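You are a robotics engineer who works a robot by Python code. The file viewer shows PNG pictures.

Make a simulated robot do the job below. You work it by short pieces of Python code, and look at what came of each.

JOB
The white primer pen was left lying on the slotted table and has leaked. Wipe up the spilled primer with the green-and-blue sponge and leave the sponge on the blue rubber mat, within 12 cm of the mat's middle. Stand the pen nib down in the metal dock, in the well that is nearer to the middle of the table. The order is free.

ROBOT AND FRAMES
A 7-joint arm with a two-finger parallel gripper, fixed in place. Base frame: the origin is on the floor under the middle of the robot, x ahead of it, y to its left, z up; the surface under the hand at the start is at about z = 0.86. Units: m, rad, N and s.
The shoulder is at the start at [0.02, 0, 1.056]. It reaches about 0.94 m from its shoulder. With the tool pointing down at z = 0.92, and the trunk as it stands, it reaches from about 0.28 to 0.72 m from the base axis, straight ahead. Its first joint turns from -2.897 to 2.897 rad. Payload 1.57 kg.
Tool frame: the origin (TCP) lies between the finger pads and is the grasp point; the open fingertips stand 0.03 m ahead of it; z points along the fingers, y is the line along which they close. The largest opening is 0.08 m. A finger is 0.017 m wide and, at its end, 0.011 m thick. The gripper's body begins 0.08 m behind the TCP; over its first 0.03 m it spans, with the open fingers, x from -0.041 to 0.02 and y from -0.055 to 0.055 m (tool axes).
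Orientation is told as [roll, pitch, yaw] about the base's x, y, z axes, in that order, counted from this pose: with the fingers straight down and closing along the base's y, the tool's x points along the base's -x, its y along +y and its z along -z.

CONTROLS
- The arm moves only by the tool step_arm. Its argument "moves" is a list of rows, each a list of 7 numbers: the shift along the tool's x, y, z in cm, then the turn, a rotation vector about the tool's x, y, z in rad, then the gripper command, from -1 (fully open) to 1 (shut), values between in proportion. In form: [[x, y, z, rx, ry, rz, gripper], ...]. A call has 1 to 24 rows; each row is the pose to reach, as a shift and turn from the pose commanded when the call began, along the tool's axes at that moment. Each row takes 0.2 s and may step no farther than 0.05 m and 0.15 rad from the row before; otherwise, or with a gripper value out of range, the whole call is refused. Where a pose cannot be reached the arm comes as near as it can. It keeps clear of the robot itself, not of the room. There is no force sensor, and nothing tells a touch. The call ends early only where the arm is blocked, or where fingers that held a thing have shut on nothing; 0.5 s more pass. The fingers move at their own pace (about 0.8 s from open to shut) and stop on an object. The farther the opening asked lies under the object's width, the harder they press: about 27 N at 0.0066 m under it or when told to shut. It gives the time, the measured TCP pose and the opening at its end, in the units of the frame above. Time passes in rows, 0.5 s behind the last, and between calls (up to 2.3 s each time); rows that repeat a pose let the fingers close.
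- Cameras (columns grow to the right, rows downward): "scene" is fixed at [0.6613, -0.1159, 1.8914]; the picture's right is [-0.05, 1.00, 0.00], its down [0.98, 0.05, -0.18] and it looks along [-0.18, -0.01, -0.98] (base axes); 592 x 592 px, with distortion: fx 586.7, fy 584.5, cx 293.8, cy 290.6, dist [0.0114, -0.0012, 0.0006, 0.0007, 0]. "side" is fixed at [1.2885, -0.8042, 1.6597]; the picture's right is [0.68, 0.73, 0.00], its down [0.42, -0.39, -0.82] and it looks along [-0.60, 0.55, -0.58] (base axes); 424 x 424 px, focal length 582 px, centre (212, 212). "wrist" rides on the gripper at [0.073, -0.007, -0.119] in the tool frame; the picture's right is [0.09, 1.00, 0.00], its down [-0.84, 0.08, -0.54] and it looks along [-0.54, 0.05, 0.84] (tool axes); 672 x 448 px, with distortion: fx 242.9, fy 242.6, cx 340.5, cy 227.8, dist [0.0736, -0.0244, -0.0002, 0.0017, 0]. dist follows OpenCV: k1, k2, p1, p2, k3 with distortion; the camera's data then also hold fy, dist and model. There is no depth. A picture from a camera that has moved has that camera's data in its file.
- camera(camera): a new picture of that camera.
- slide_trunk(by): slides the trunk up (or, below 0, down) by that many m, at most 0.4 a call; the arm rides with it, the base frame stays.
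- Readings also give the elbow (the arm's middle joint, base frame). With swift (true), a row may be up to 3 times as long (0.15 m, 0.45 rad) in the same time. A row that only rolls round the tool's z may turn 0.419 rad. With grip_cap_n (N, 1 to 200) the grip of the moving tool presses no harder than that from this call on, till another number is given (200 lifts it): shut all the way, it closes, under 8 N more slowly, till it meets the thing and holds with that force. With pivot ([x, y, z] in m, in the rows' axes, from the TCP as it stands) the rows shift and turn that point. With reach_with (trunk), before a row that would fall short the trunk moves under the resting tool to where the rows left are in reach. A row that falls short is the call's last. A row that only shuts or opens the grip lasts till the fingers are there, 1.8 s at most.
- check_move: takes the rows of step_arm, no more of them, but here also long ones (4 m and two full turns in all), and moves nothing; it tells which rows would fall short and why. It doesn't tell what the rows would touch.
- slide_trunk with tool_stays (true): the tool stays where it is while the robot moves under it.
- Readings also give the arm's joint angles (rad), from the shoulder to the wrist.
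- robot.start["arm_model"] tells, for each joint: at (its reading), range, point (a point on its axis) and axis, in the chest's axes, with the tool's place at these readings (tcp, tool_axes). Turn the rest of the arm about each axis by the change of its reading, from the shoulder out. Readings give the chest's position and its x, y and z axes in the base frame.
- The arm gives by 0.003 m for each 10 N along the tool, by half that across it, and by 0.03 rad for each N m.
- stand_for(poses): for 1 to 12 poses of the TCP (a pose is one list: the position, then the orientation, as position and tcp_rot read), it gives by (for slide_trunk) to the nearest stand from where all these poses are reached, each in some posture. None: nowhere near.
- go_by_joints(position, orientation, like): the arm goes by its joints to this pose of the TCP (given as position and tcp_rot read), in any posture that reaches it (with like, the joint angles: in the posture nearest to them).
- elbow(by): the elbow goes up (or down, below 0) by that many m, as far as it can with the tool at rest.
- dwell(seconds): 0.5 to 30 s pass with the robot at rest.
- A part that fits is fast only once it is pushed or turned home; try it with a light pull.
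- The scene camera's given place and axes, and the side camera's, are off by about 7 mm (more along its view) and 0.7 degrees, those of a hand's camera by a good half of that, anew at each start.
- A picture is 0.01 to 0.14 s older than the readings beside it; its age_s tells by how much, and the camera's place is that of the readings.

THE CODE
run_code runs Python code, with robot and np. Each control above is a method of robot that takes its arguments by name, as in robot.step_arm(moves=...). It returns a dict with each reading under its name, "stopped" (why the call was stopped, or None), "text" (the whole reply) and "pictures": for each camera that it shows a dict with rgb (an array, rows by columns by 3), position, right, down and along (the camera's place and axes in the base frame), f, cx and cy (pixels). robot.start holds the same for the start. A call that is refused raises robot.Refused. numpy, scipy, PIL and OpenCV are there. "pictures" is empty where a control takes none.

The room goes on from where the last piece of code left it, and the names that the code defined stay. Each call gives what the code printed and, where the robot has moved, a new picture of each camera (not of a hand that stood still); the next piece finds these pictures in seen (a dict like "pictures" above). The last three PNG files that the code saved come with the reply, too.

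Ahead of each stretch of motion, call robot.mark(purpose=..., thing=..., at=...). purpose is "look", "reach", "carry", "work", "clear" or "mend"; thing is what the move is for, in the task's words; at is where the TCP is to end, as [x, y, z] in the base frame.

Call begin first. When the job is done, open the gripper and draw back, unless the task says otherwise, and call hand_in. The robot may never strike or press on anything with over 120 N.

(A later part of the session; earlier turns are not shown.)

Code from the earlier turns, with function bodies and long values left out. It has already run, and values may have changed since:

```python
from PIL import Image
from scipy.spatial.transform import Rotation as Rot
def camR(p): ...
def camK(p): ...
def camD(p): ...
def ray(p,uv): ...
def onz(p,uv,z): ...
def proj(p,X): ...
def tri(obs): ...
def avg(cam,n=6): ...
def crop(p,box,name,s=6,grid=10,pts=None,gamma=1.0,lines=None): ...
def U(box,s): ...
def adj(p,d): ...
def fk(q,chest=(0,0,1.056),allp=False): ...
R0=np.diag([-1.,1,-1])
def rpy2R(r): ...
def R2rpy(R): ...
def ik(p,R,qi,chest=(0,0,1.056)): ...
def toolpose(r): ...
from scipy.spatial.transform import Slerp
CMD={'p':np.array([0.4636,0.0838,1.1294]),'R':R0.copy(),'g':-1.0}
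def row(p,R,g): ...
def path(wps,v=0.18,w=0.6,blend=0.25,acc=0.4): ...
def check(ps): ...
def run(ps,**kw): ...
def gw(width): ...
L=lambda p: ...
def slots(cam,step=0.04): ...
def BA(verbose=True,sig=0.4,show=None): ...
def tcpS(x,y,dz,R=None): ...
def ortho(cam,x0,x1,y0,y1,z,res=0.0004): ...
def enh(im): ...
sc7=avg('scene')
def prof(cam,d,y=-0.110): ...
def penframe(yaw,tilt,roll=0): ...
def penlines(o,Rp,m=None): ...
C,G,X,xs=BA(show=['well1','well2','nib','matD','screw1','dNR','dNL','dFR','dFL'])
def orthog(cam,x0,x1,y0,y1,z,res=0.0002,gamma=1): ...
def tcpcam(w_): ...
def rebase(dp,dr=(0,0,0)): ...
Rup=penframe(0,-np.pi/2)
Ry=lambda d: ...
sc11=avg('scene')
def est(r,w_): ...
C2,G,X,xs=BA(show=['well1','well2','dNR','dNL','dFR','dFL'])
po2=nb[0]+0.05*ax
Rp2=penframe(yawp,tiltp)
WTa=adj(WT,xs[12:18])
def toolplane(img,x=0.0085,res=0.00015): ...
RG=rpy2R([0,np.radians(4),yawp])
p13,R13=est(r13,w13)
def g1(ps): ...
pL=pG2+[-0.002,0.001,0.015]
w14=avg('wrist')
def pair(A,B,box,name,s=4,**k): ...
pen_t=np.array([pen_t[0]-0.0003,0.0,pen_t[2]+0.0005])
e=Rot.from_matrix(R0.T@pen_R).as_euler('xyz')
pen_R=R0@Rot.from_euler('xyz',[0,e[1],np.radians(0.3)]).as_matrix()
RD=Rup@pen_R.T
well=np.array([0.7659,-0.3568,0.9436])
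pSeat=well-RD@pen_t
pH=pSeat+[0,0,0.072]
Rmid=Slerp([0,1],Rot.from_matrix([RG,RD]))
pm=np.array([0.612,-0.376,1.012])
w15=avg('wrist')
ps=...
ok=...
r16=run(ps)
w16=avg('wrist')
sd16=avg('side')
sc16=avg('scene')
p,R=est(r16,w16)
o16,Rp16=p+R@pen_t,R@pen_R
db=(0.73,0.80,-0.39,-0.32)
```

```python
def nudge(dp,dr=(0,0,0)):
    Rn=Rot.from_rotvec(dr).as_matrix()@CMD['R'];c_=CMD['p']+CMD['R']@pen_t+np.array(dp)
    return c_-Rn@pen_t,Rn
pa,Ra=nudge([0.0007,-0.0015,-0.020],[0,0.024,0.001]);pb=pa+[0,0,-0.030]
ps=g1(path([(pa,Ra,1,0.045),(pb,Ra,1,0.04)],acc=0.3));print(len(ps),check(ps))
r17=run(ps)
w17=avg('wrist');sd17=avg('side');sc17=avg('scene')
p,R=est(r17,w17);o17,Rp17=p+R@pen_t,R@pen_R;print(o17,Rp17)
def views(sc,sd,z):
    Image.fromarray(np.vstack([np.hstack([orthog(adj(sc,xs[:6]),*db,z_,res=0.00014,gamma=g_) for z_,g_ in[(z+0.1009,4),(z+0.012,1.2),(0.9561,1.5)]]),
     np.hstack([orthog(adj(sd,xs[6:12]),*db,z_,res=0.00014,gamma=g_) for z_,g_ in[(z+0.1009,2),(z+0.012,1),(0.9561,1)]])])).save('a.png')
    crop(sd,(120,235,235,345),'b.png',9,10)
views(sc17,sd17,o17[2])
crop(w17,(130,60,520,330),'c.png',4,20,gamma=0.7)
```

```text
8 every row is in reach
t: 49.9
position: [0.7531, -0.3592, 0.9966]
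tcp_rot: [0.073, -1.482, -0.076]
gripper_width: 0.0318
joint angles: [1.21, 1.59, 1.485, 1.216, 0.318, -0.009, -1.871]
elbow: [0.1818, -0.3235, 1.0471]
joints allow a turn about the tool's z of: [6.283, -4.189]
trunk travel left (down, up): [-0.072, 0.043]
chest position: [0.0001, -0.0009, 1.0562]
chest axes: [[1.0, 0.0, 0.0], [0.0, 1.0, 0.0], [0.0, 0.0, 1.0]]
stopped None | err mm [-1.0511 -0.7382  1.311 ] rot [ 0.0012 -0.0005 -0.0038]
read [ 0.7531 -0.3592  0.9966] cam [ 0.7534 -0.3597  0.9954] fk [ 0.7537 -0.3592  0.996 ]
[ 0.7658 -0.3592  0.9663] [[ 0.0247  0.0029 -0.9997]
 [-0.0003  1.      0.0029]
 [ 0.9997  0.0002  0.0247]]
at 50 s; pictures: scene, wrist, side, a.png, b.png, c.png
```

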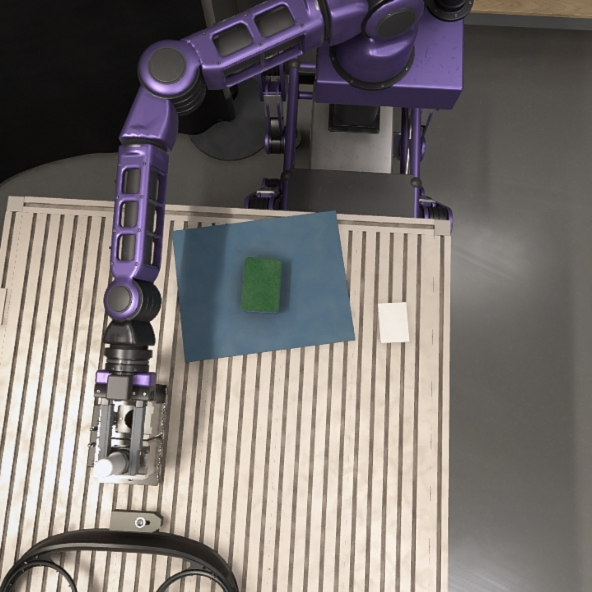

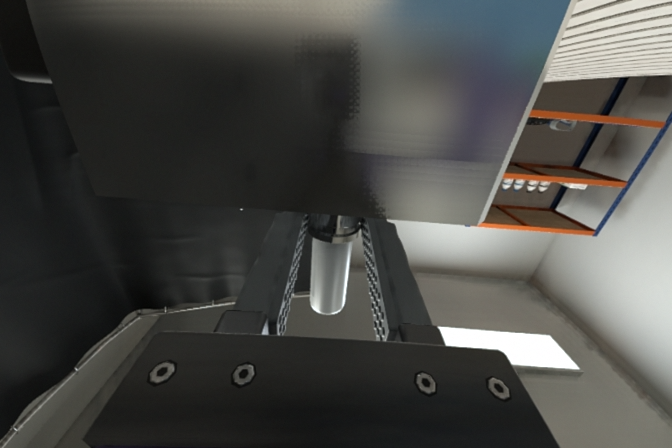

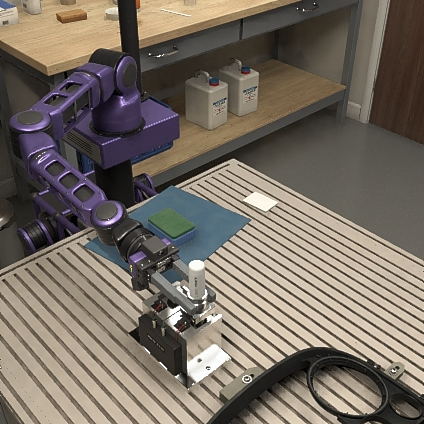

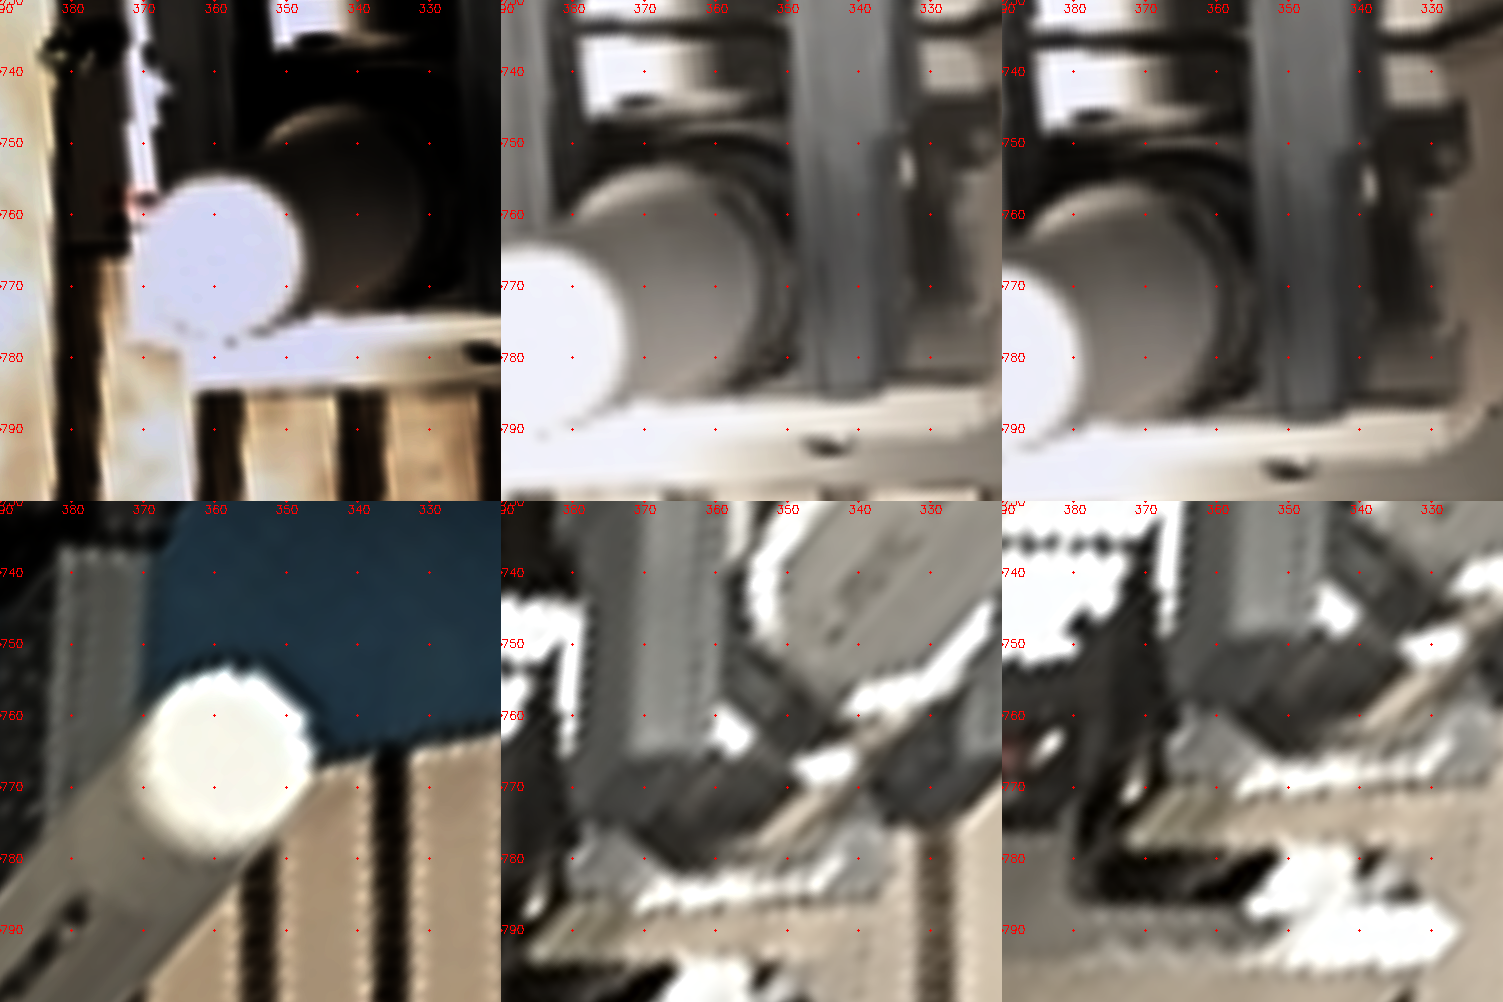

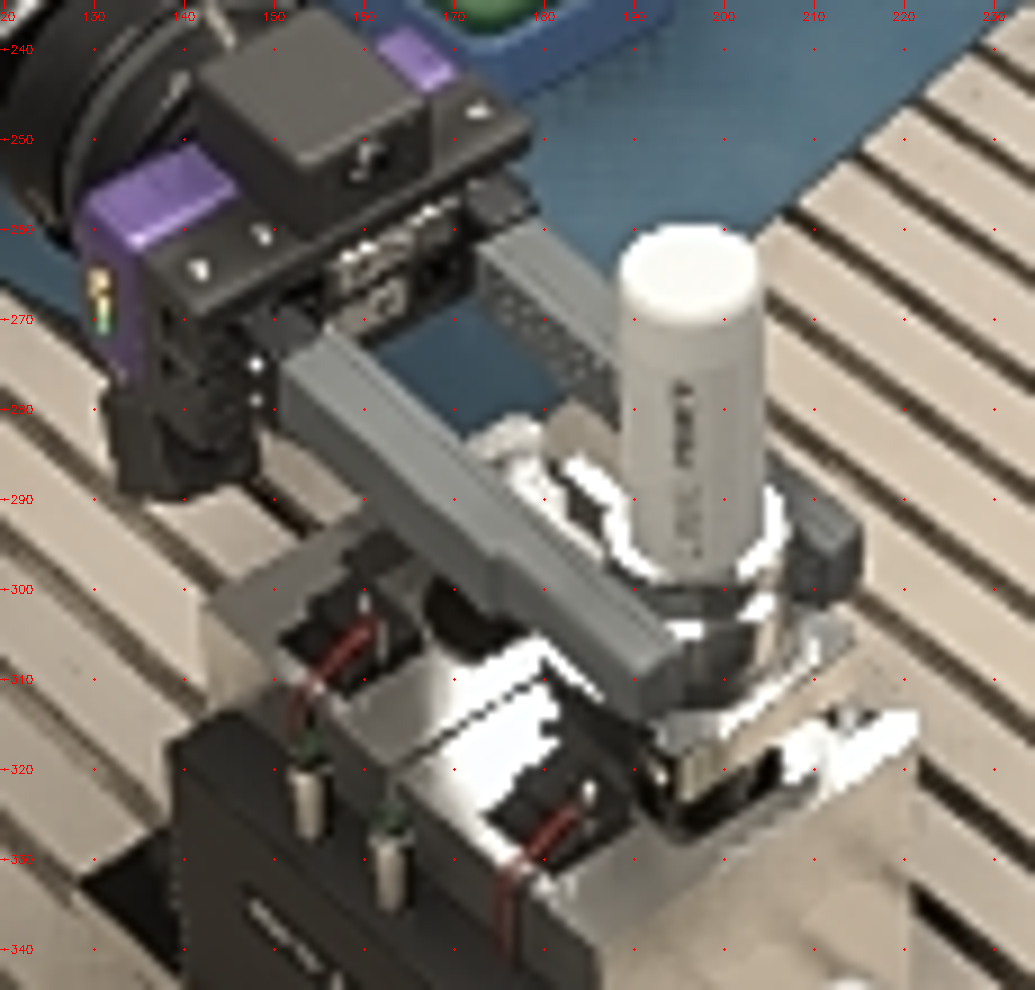

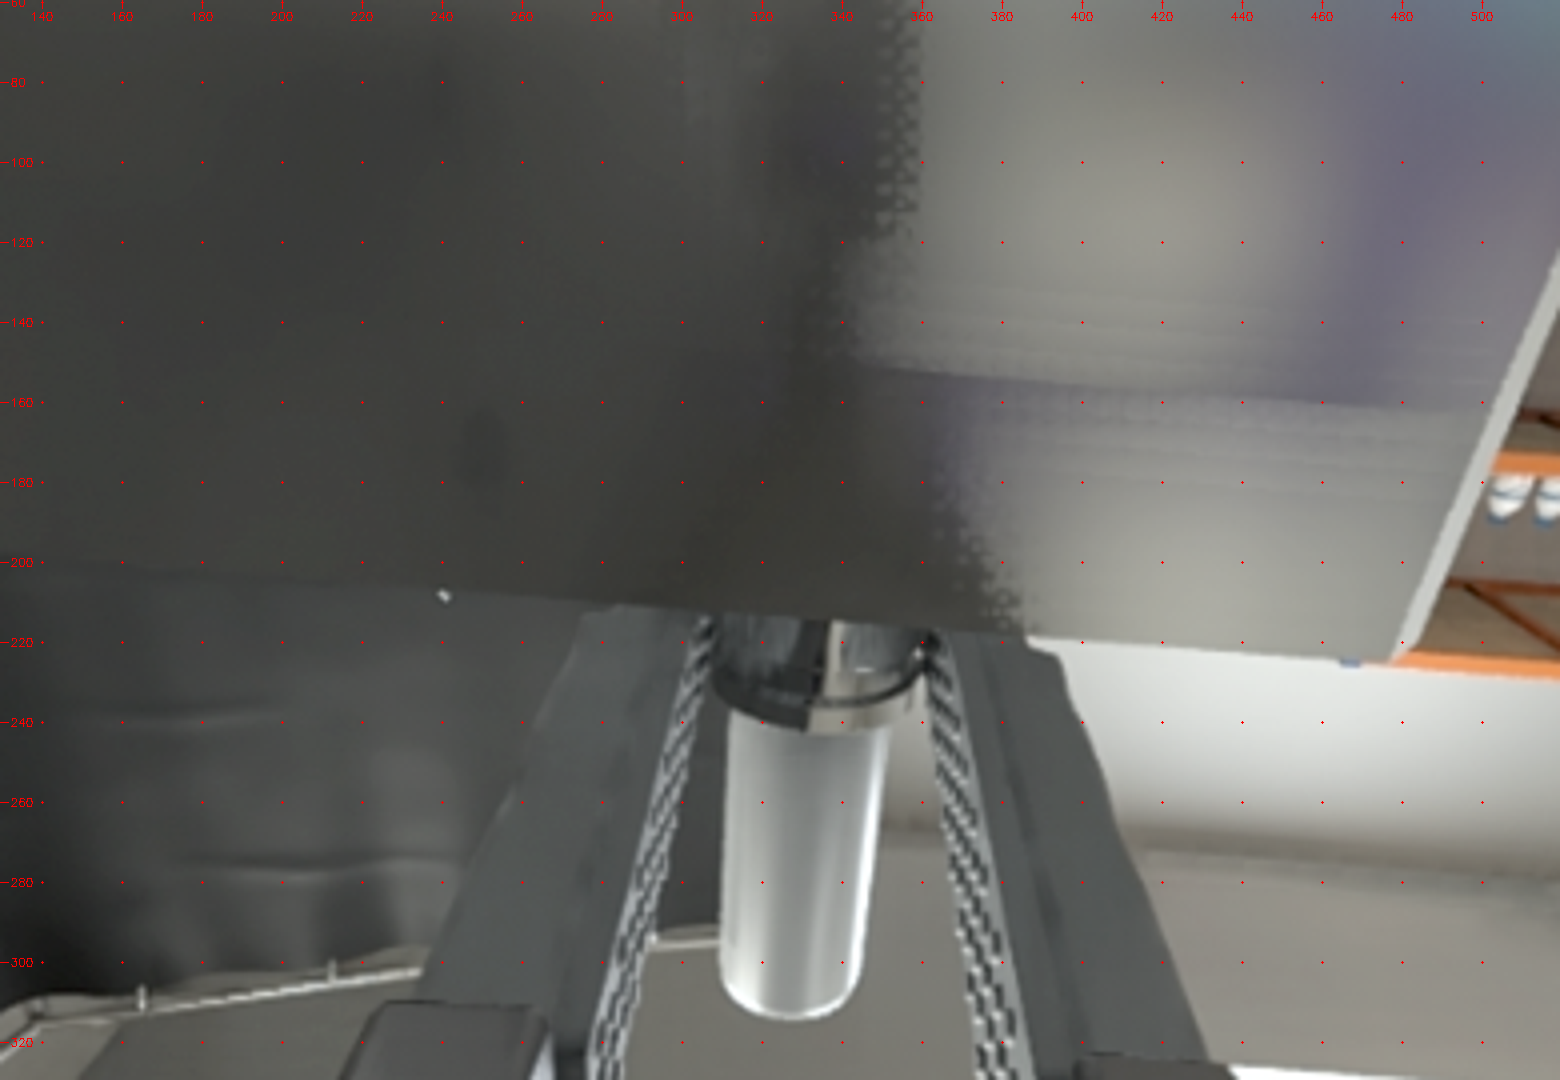

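```python
pa,Ra=nudge([-0.0002,0.0020,-0.002]);pb=pa+[0,0,-0.012]
ps=g1(path([(pa,Ra,1,0.008),(pb,Ra,1,0.02)],acc=0.2));print(len(ps))
r18=run(ps)
w18=avg('wrist');sd18=avg('side');sc18=avg('scene')
p,R=est(r18,w18);o18,Rp18=p+R@pen_t,R@pen_R;print(o18,Rp18)
views(sc18,sd18,o18[2])
pair(w17,w18,(270,200,410,350),'c.png',5,gamma=0.7)
```

```text
6
t: 51.3
position: [0.7538, -0.3576, 0.9828]
tcp_rot: [0.077, -1.482, -0.08]
gripper_width: 0.0318
joint angles: [1.206, 1.627, 1.501, 1.211, 0.293, -0.01, -1.885]
elbow: [0.1795, -0.3246, 1.032]
joints allow a turn about the tool's z of: [6.283, -3.491]
trunk travel left (down, up): [-0.072, 0.043]
chest position: [0.0002, -0.0009, 1.0562]
chest axes: [[1.0, 0.0, -0.0001], [0.0, 1.0, 0.0001], [0.0001, -0.0001, 1.0]]
stopped None | err mm [-0.1511 -1.1382  1.511 ] rot [ 0.0016 -0.0006 -0.0038]
read [ 0.7538 -0.3576  0.9828] cam [ 0.7545 -0.3568  0.9824] fk [ 0.7549 -0.3571  0.9829]
[ 0.7669 -0.357   0.953 ] [[ 0.0238  0.0026 -0.9997]
 [-0.0014  1.      0.0026]
 [ 0.9997  0.0014  0.0238]]
at 51 s; pictures: scene, wrist, side, a.png, b.png, c.png
```

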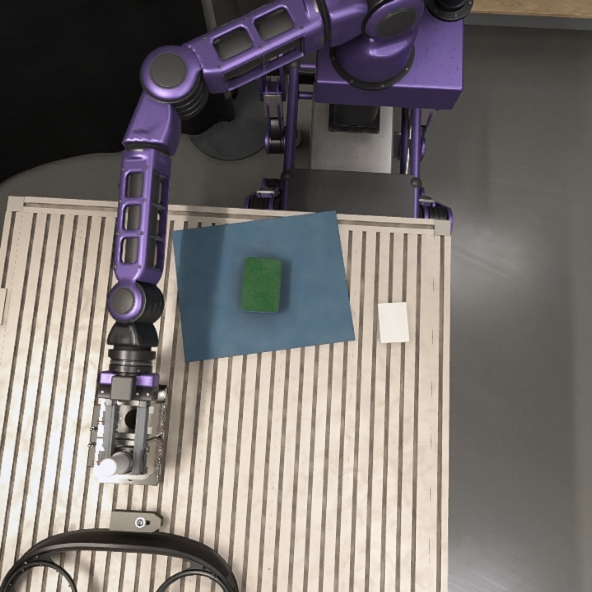

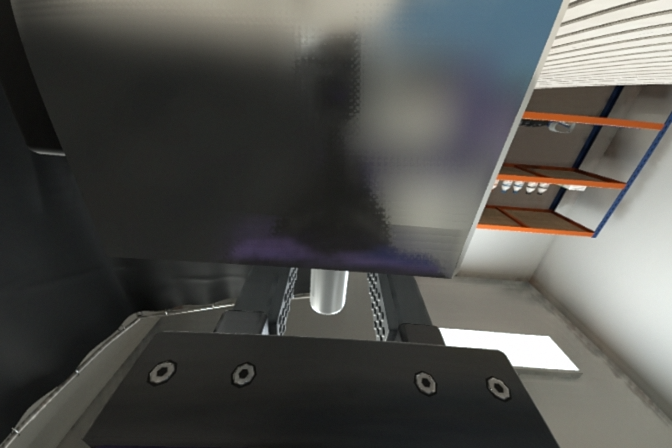

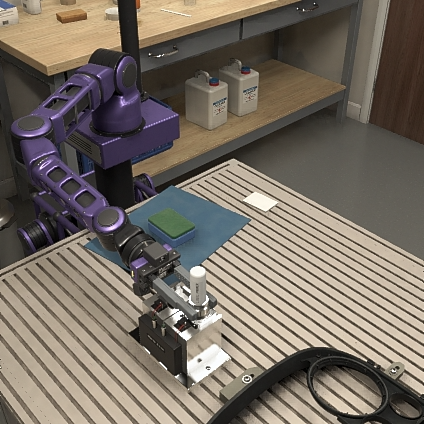

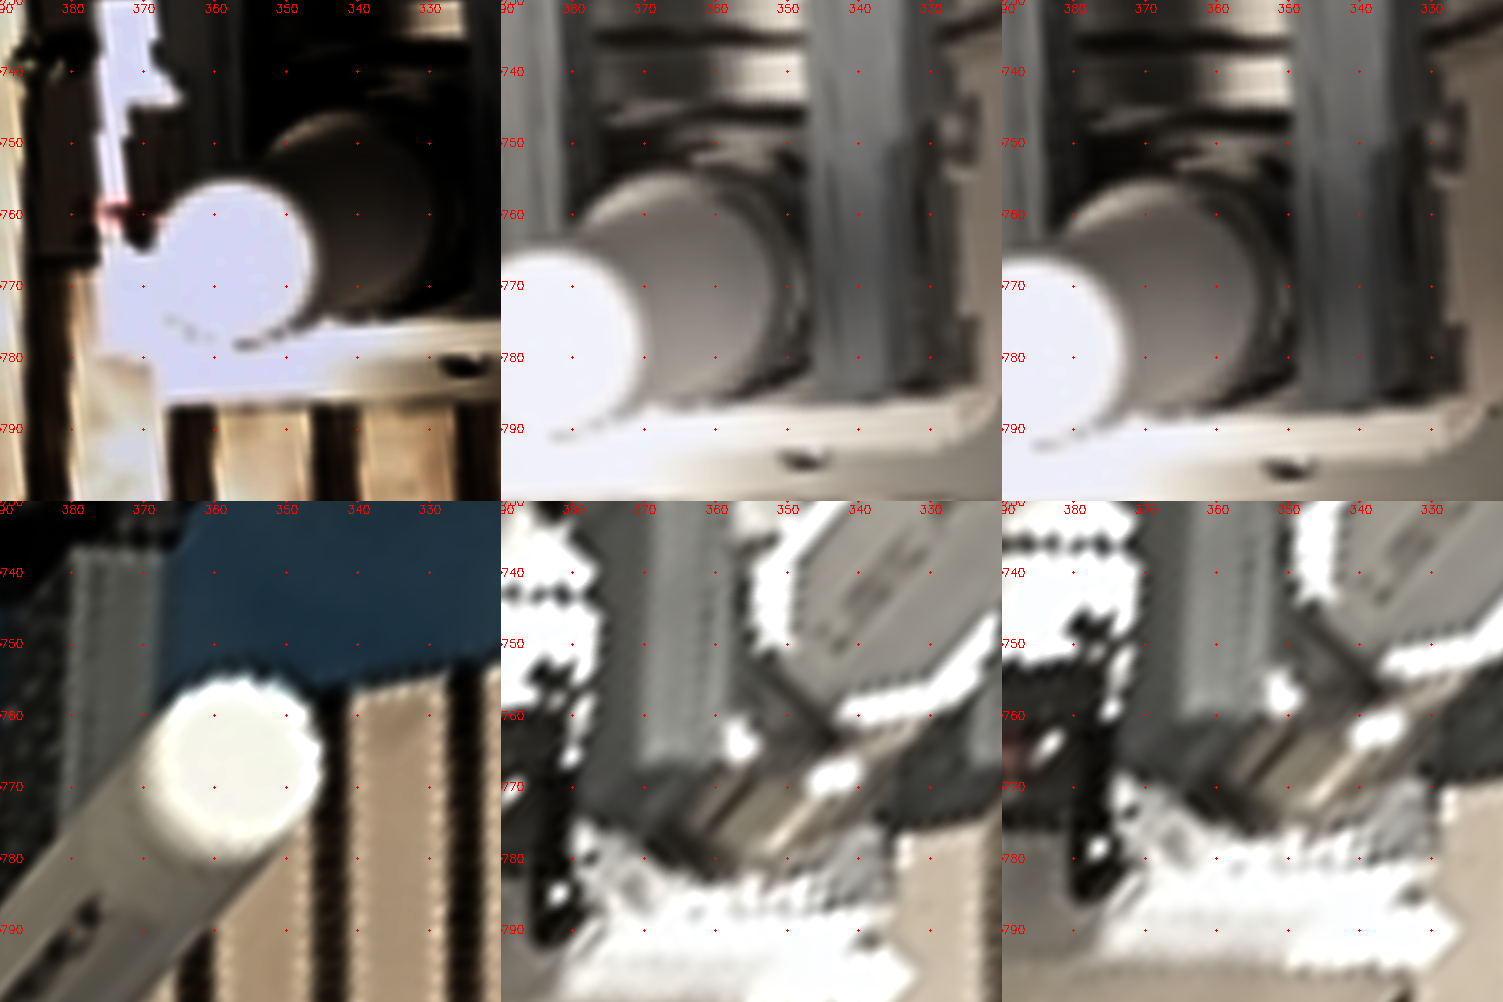

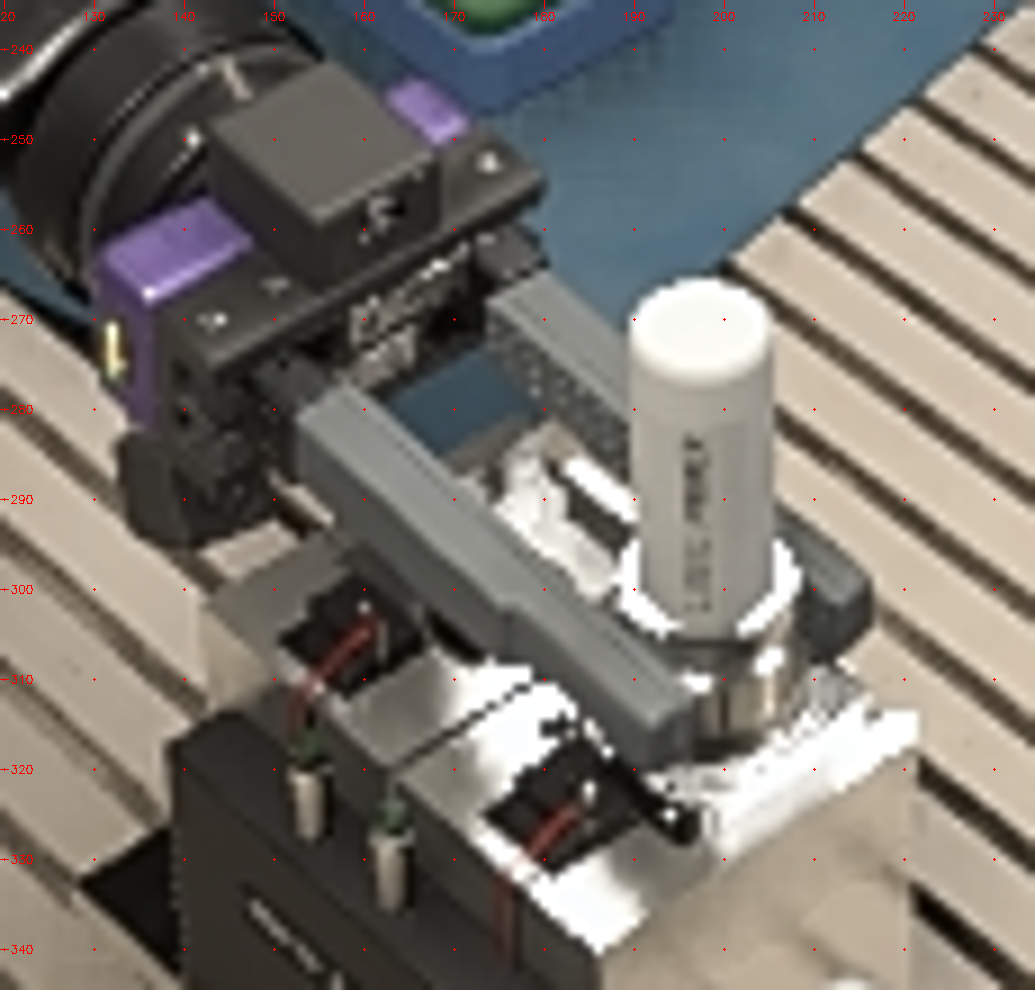

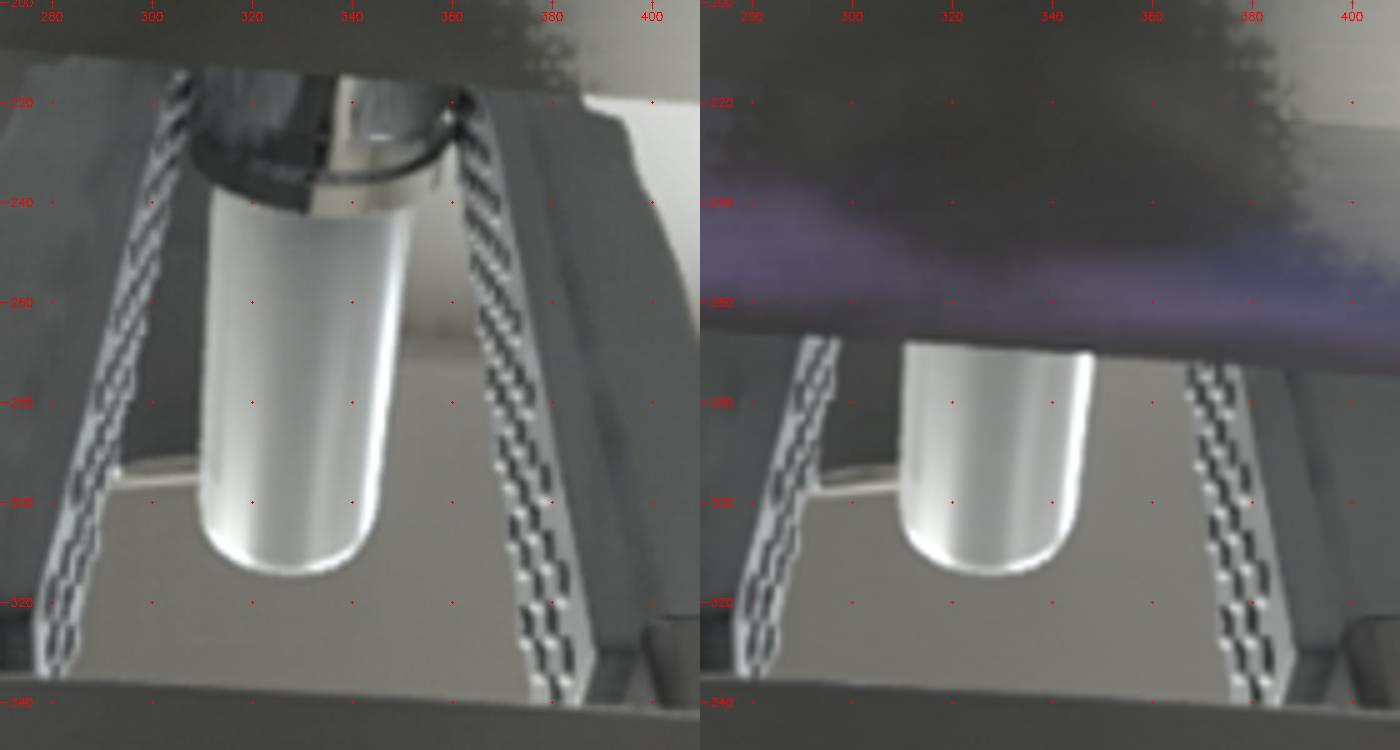

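```python
pa,Ra=nudge([-0.0006,0.0001,-0.0105])
robot.mark(purpose='carry',thing='white primer pen to the dock well nearer the middle of the table',at=L(pa))
ps=g1(path([(pa,Ra,1,0.015)],acc=0.2));print(len(ps))
r19=run(ps)
w19=avg('wrist');sd19=avg('side');sc19=avg('scene')
p,R=est(r19,w19);o19,Rp19=p+R@pen_t,R@pen_R;print(o19,Rp19)
views(sc19,sd19,o19[2])
pair(w18,w19,(270,200,410,350),'c.png',5,gamma=0.7)
```

```text
5
t: 52.5
position: [0.7542, -0.3551, 0.9722]
tcp_rot: [0.077, -1.482, -0.08]
gripper_width: 0.0318
joint angles: [1.208, 1.656, 1.511, 1.213, 0.274, -0.012, -1.895]
elbow: [0.1832, -0.3215, 1.0234]
joints allow a turn about the tool's z of: [6.283, -3.491]
trunk travel left (down, up): [-0.072, 0.043]
chest position: [0.0, -0.0008, 1.0563]
chest axes: [[1.0, 0.0, 0.0002], [0.0, 1.0, -0.0001], [-0.0002, 0.0001, 1.0]]
stopped None | err mm [0.8489 1.2618 1.411 ] rot [ 0.0016 -0.0006 -0.0038]
read [ 0.7542 -0.3551  0.9722] cam [ 0.7529 -0.3558  0.9725] fk [ 0.7538 -0.3559  0.9713]
[ 0.7661 -0.3554  0.9423] [[ 0.0237  0.0029 -0.9997]
 [-0.0017  1.      0.0029]
 [ 0.9997  0.0017  0.0237]]
at 53 s; pictures: scene, wrist, side, a.png, b.png, c.png
```

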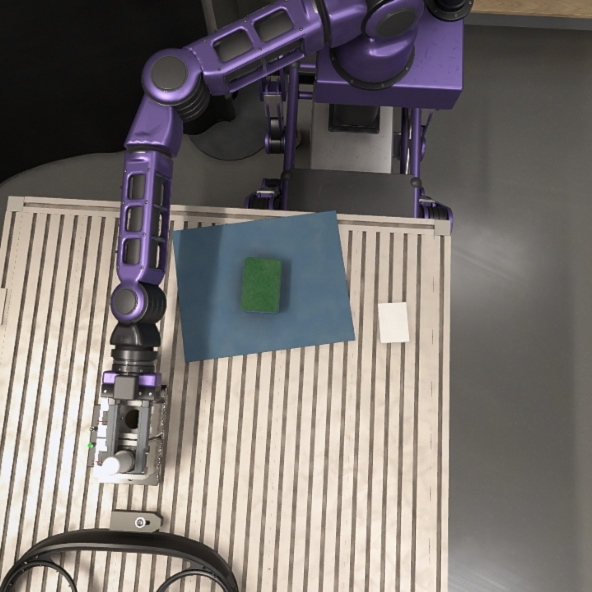

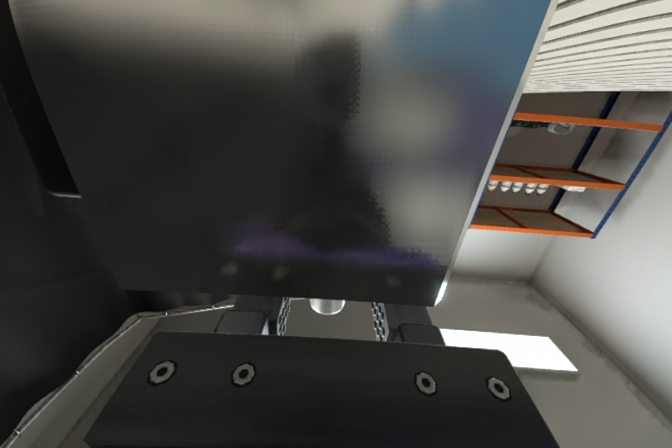

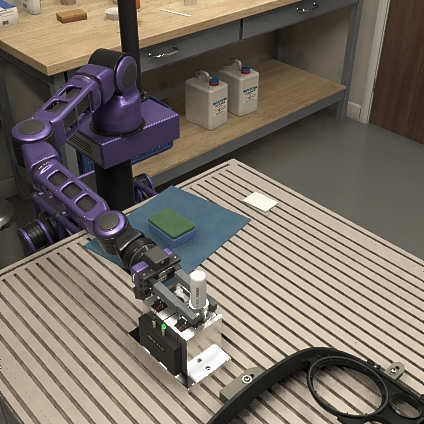

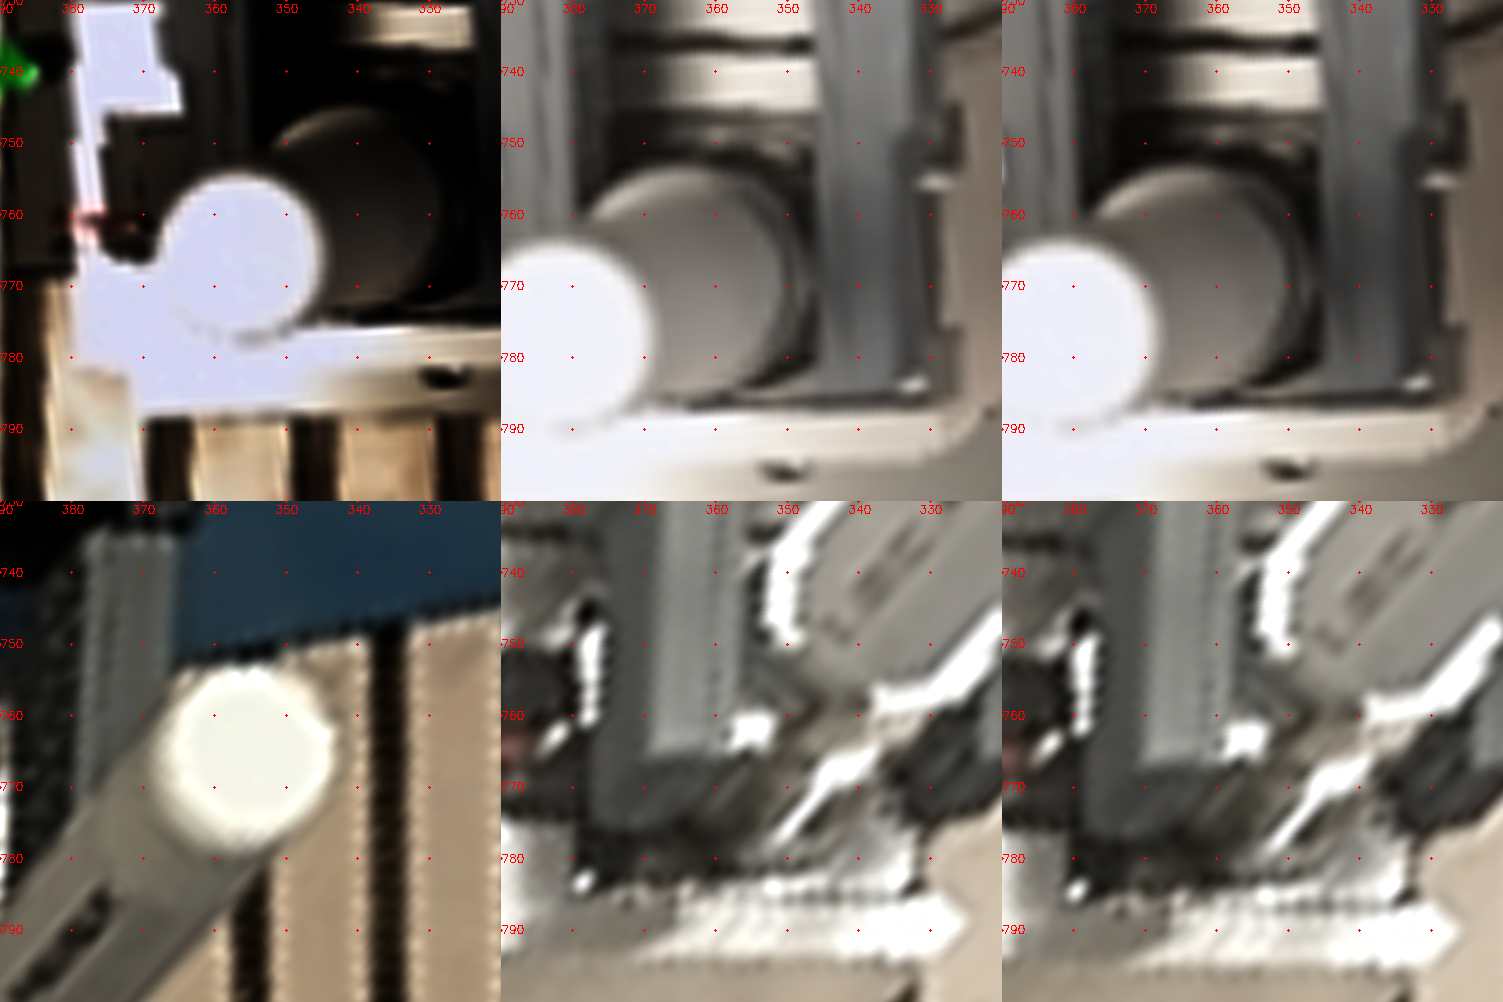

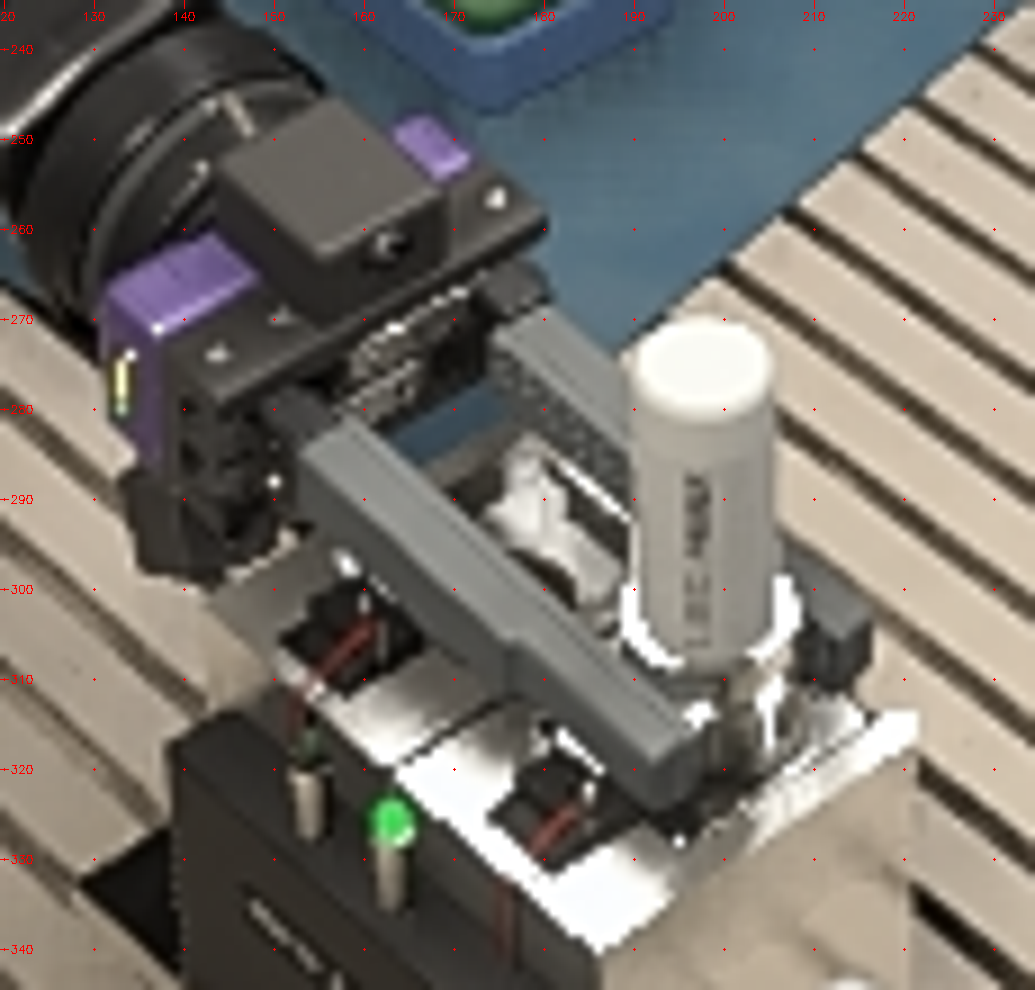

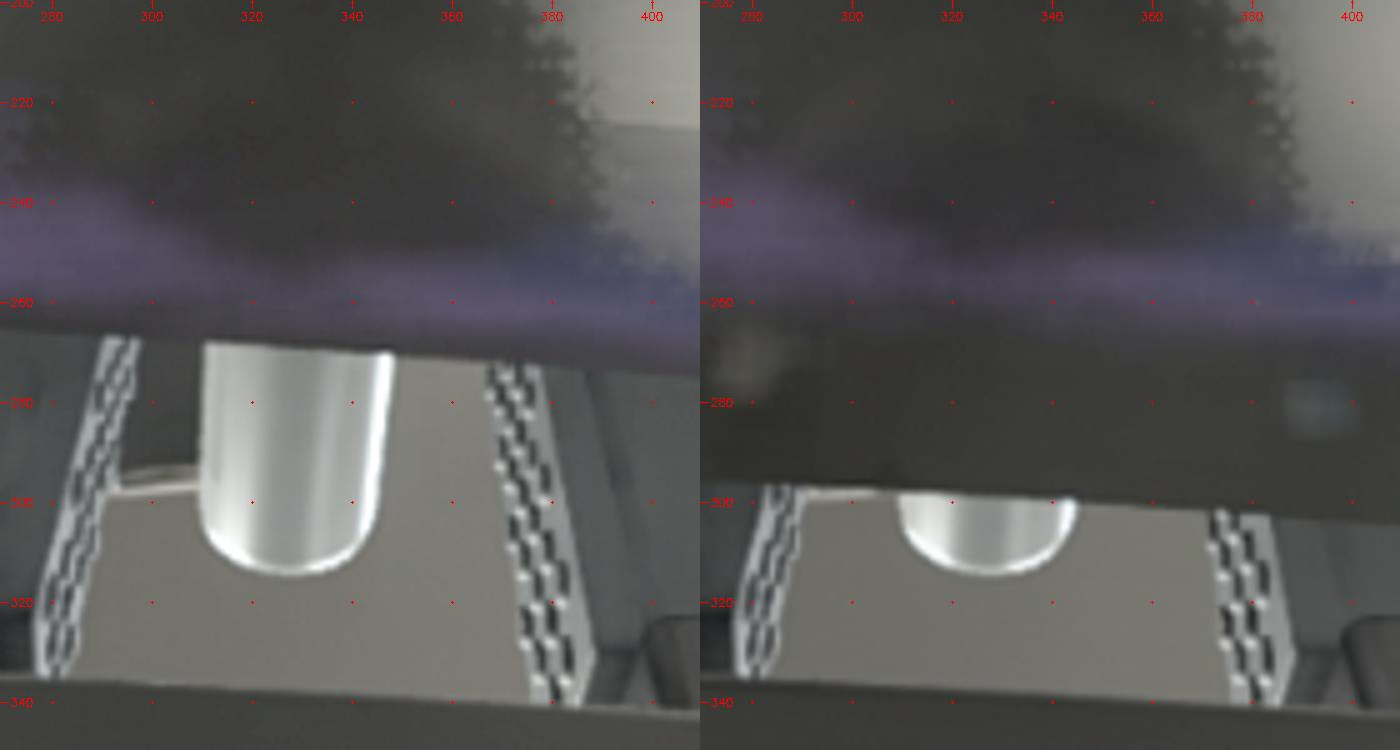

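```python
gR=gw(0.040);Rc=CMD['R'].copy();pc=CMD['p'].copy()
p1=pc-0.03*Rc[:,2]+[0,0,0.010];p2=pc+[-0.06,0,0.04];p3=pc+[-0.115,0,0.095]
robot.mark(purpose='clear',thing='white primer pen',at=L(p3))
CMD['g']=gR
ps=[(pc,Rc,gR)]+path([(p1,Rc,gR,0.045),(p2,Rc,gR,0.09),(p3,Rc,-1,0.12)],acc=0.3);print(len(ps),check(ps))
r20=run(ps)
w20=avg('wrist');sd20=avg('side');sc20=avg('scene')
views(sc20,sd20,0.9425)
crop(sc20,(80,240,380,500),'c.png',4,20,gamma=1.4)
for nm,cam in [('7',sc7),('11',sc11),('20',sc20)]:
    pr_=prof(cam,xs[:6]);print(nm,'near edge',pr_[27:32].mean(0)/pr_[16:21].mean(0),'far edge',pr_[117:123].mean(0)/pr_[131:137].mean(0))
```

```text
12 every row is in reach
t: 55.6
position: [0.6381, -0.3554, 1.0683]
tcp_rot: [0.061, -1.482, -0.065]
gripper_width: 0.0799
joint angles: [1.55, 1.457, 1.534, 1.662, 0.483, -0.119, -1.93]
elbow: [0.0646, -0.3583, 1.1018]
joints allow a turn about the tool's z of: [6.109, -3.491]
trunk travel left (down, up): [-0.072, 0.043]
chest position: [0.0007, 0.0005, 1.0601]
chest axes: [[1.0, 0.0, 0.0], [0.0, 1.0, 0.0], [0.0, 0.0, 1.0]]
stopped None | err mm [-0.2511  0.9618  2.511 ] rot [ 0.0002 -0.0005 -0.0048]
7 near edge [0.9761 0.9716 0.9671] far edge [0.9786 0.9687 0.9583]
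11 near edge [0.9933 0.991  0.9876] far edge [0.9921 0.9834 0.979 ]
20 near edge [1.0022 1.0026 1.0041] far edge [0.9945 0.9898 0.9851]
at 56 s; pictures: scene, wrist, side, a.png, b.png, c.png
```

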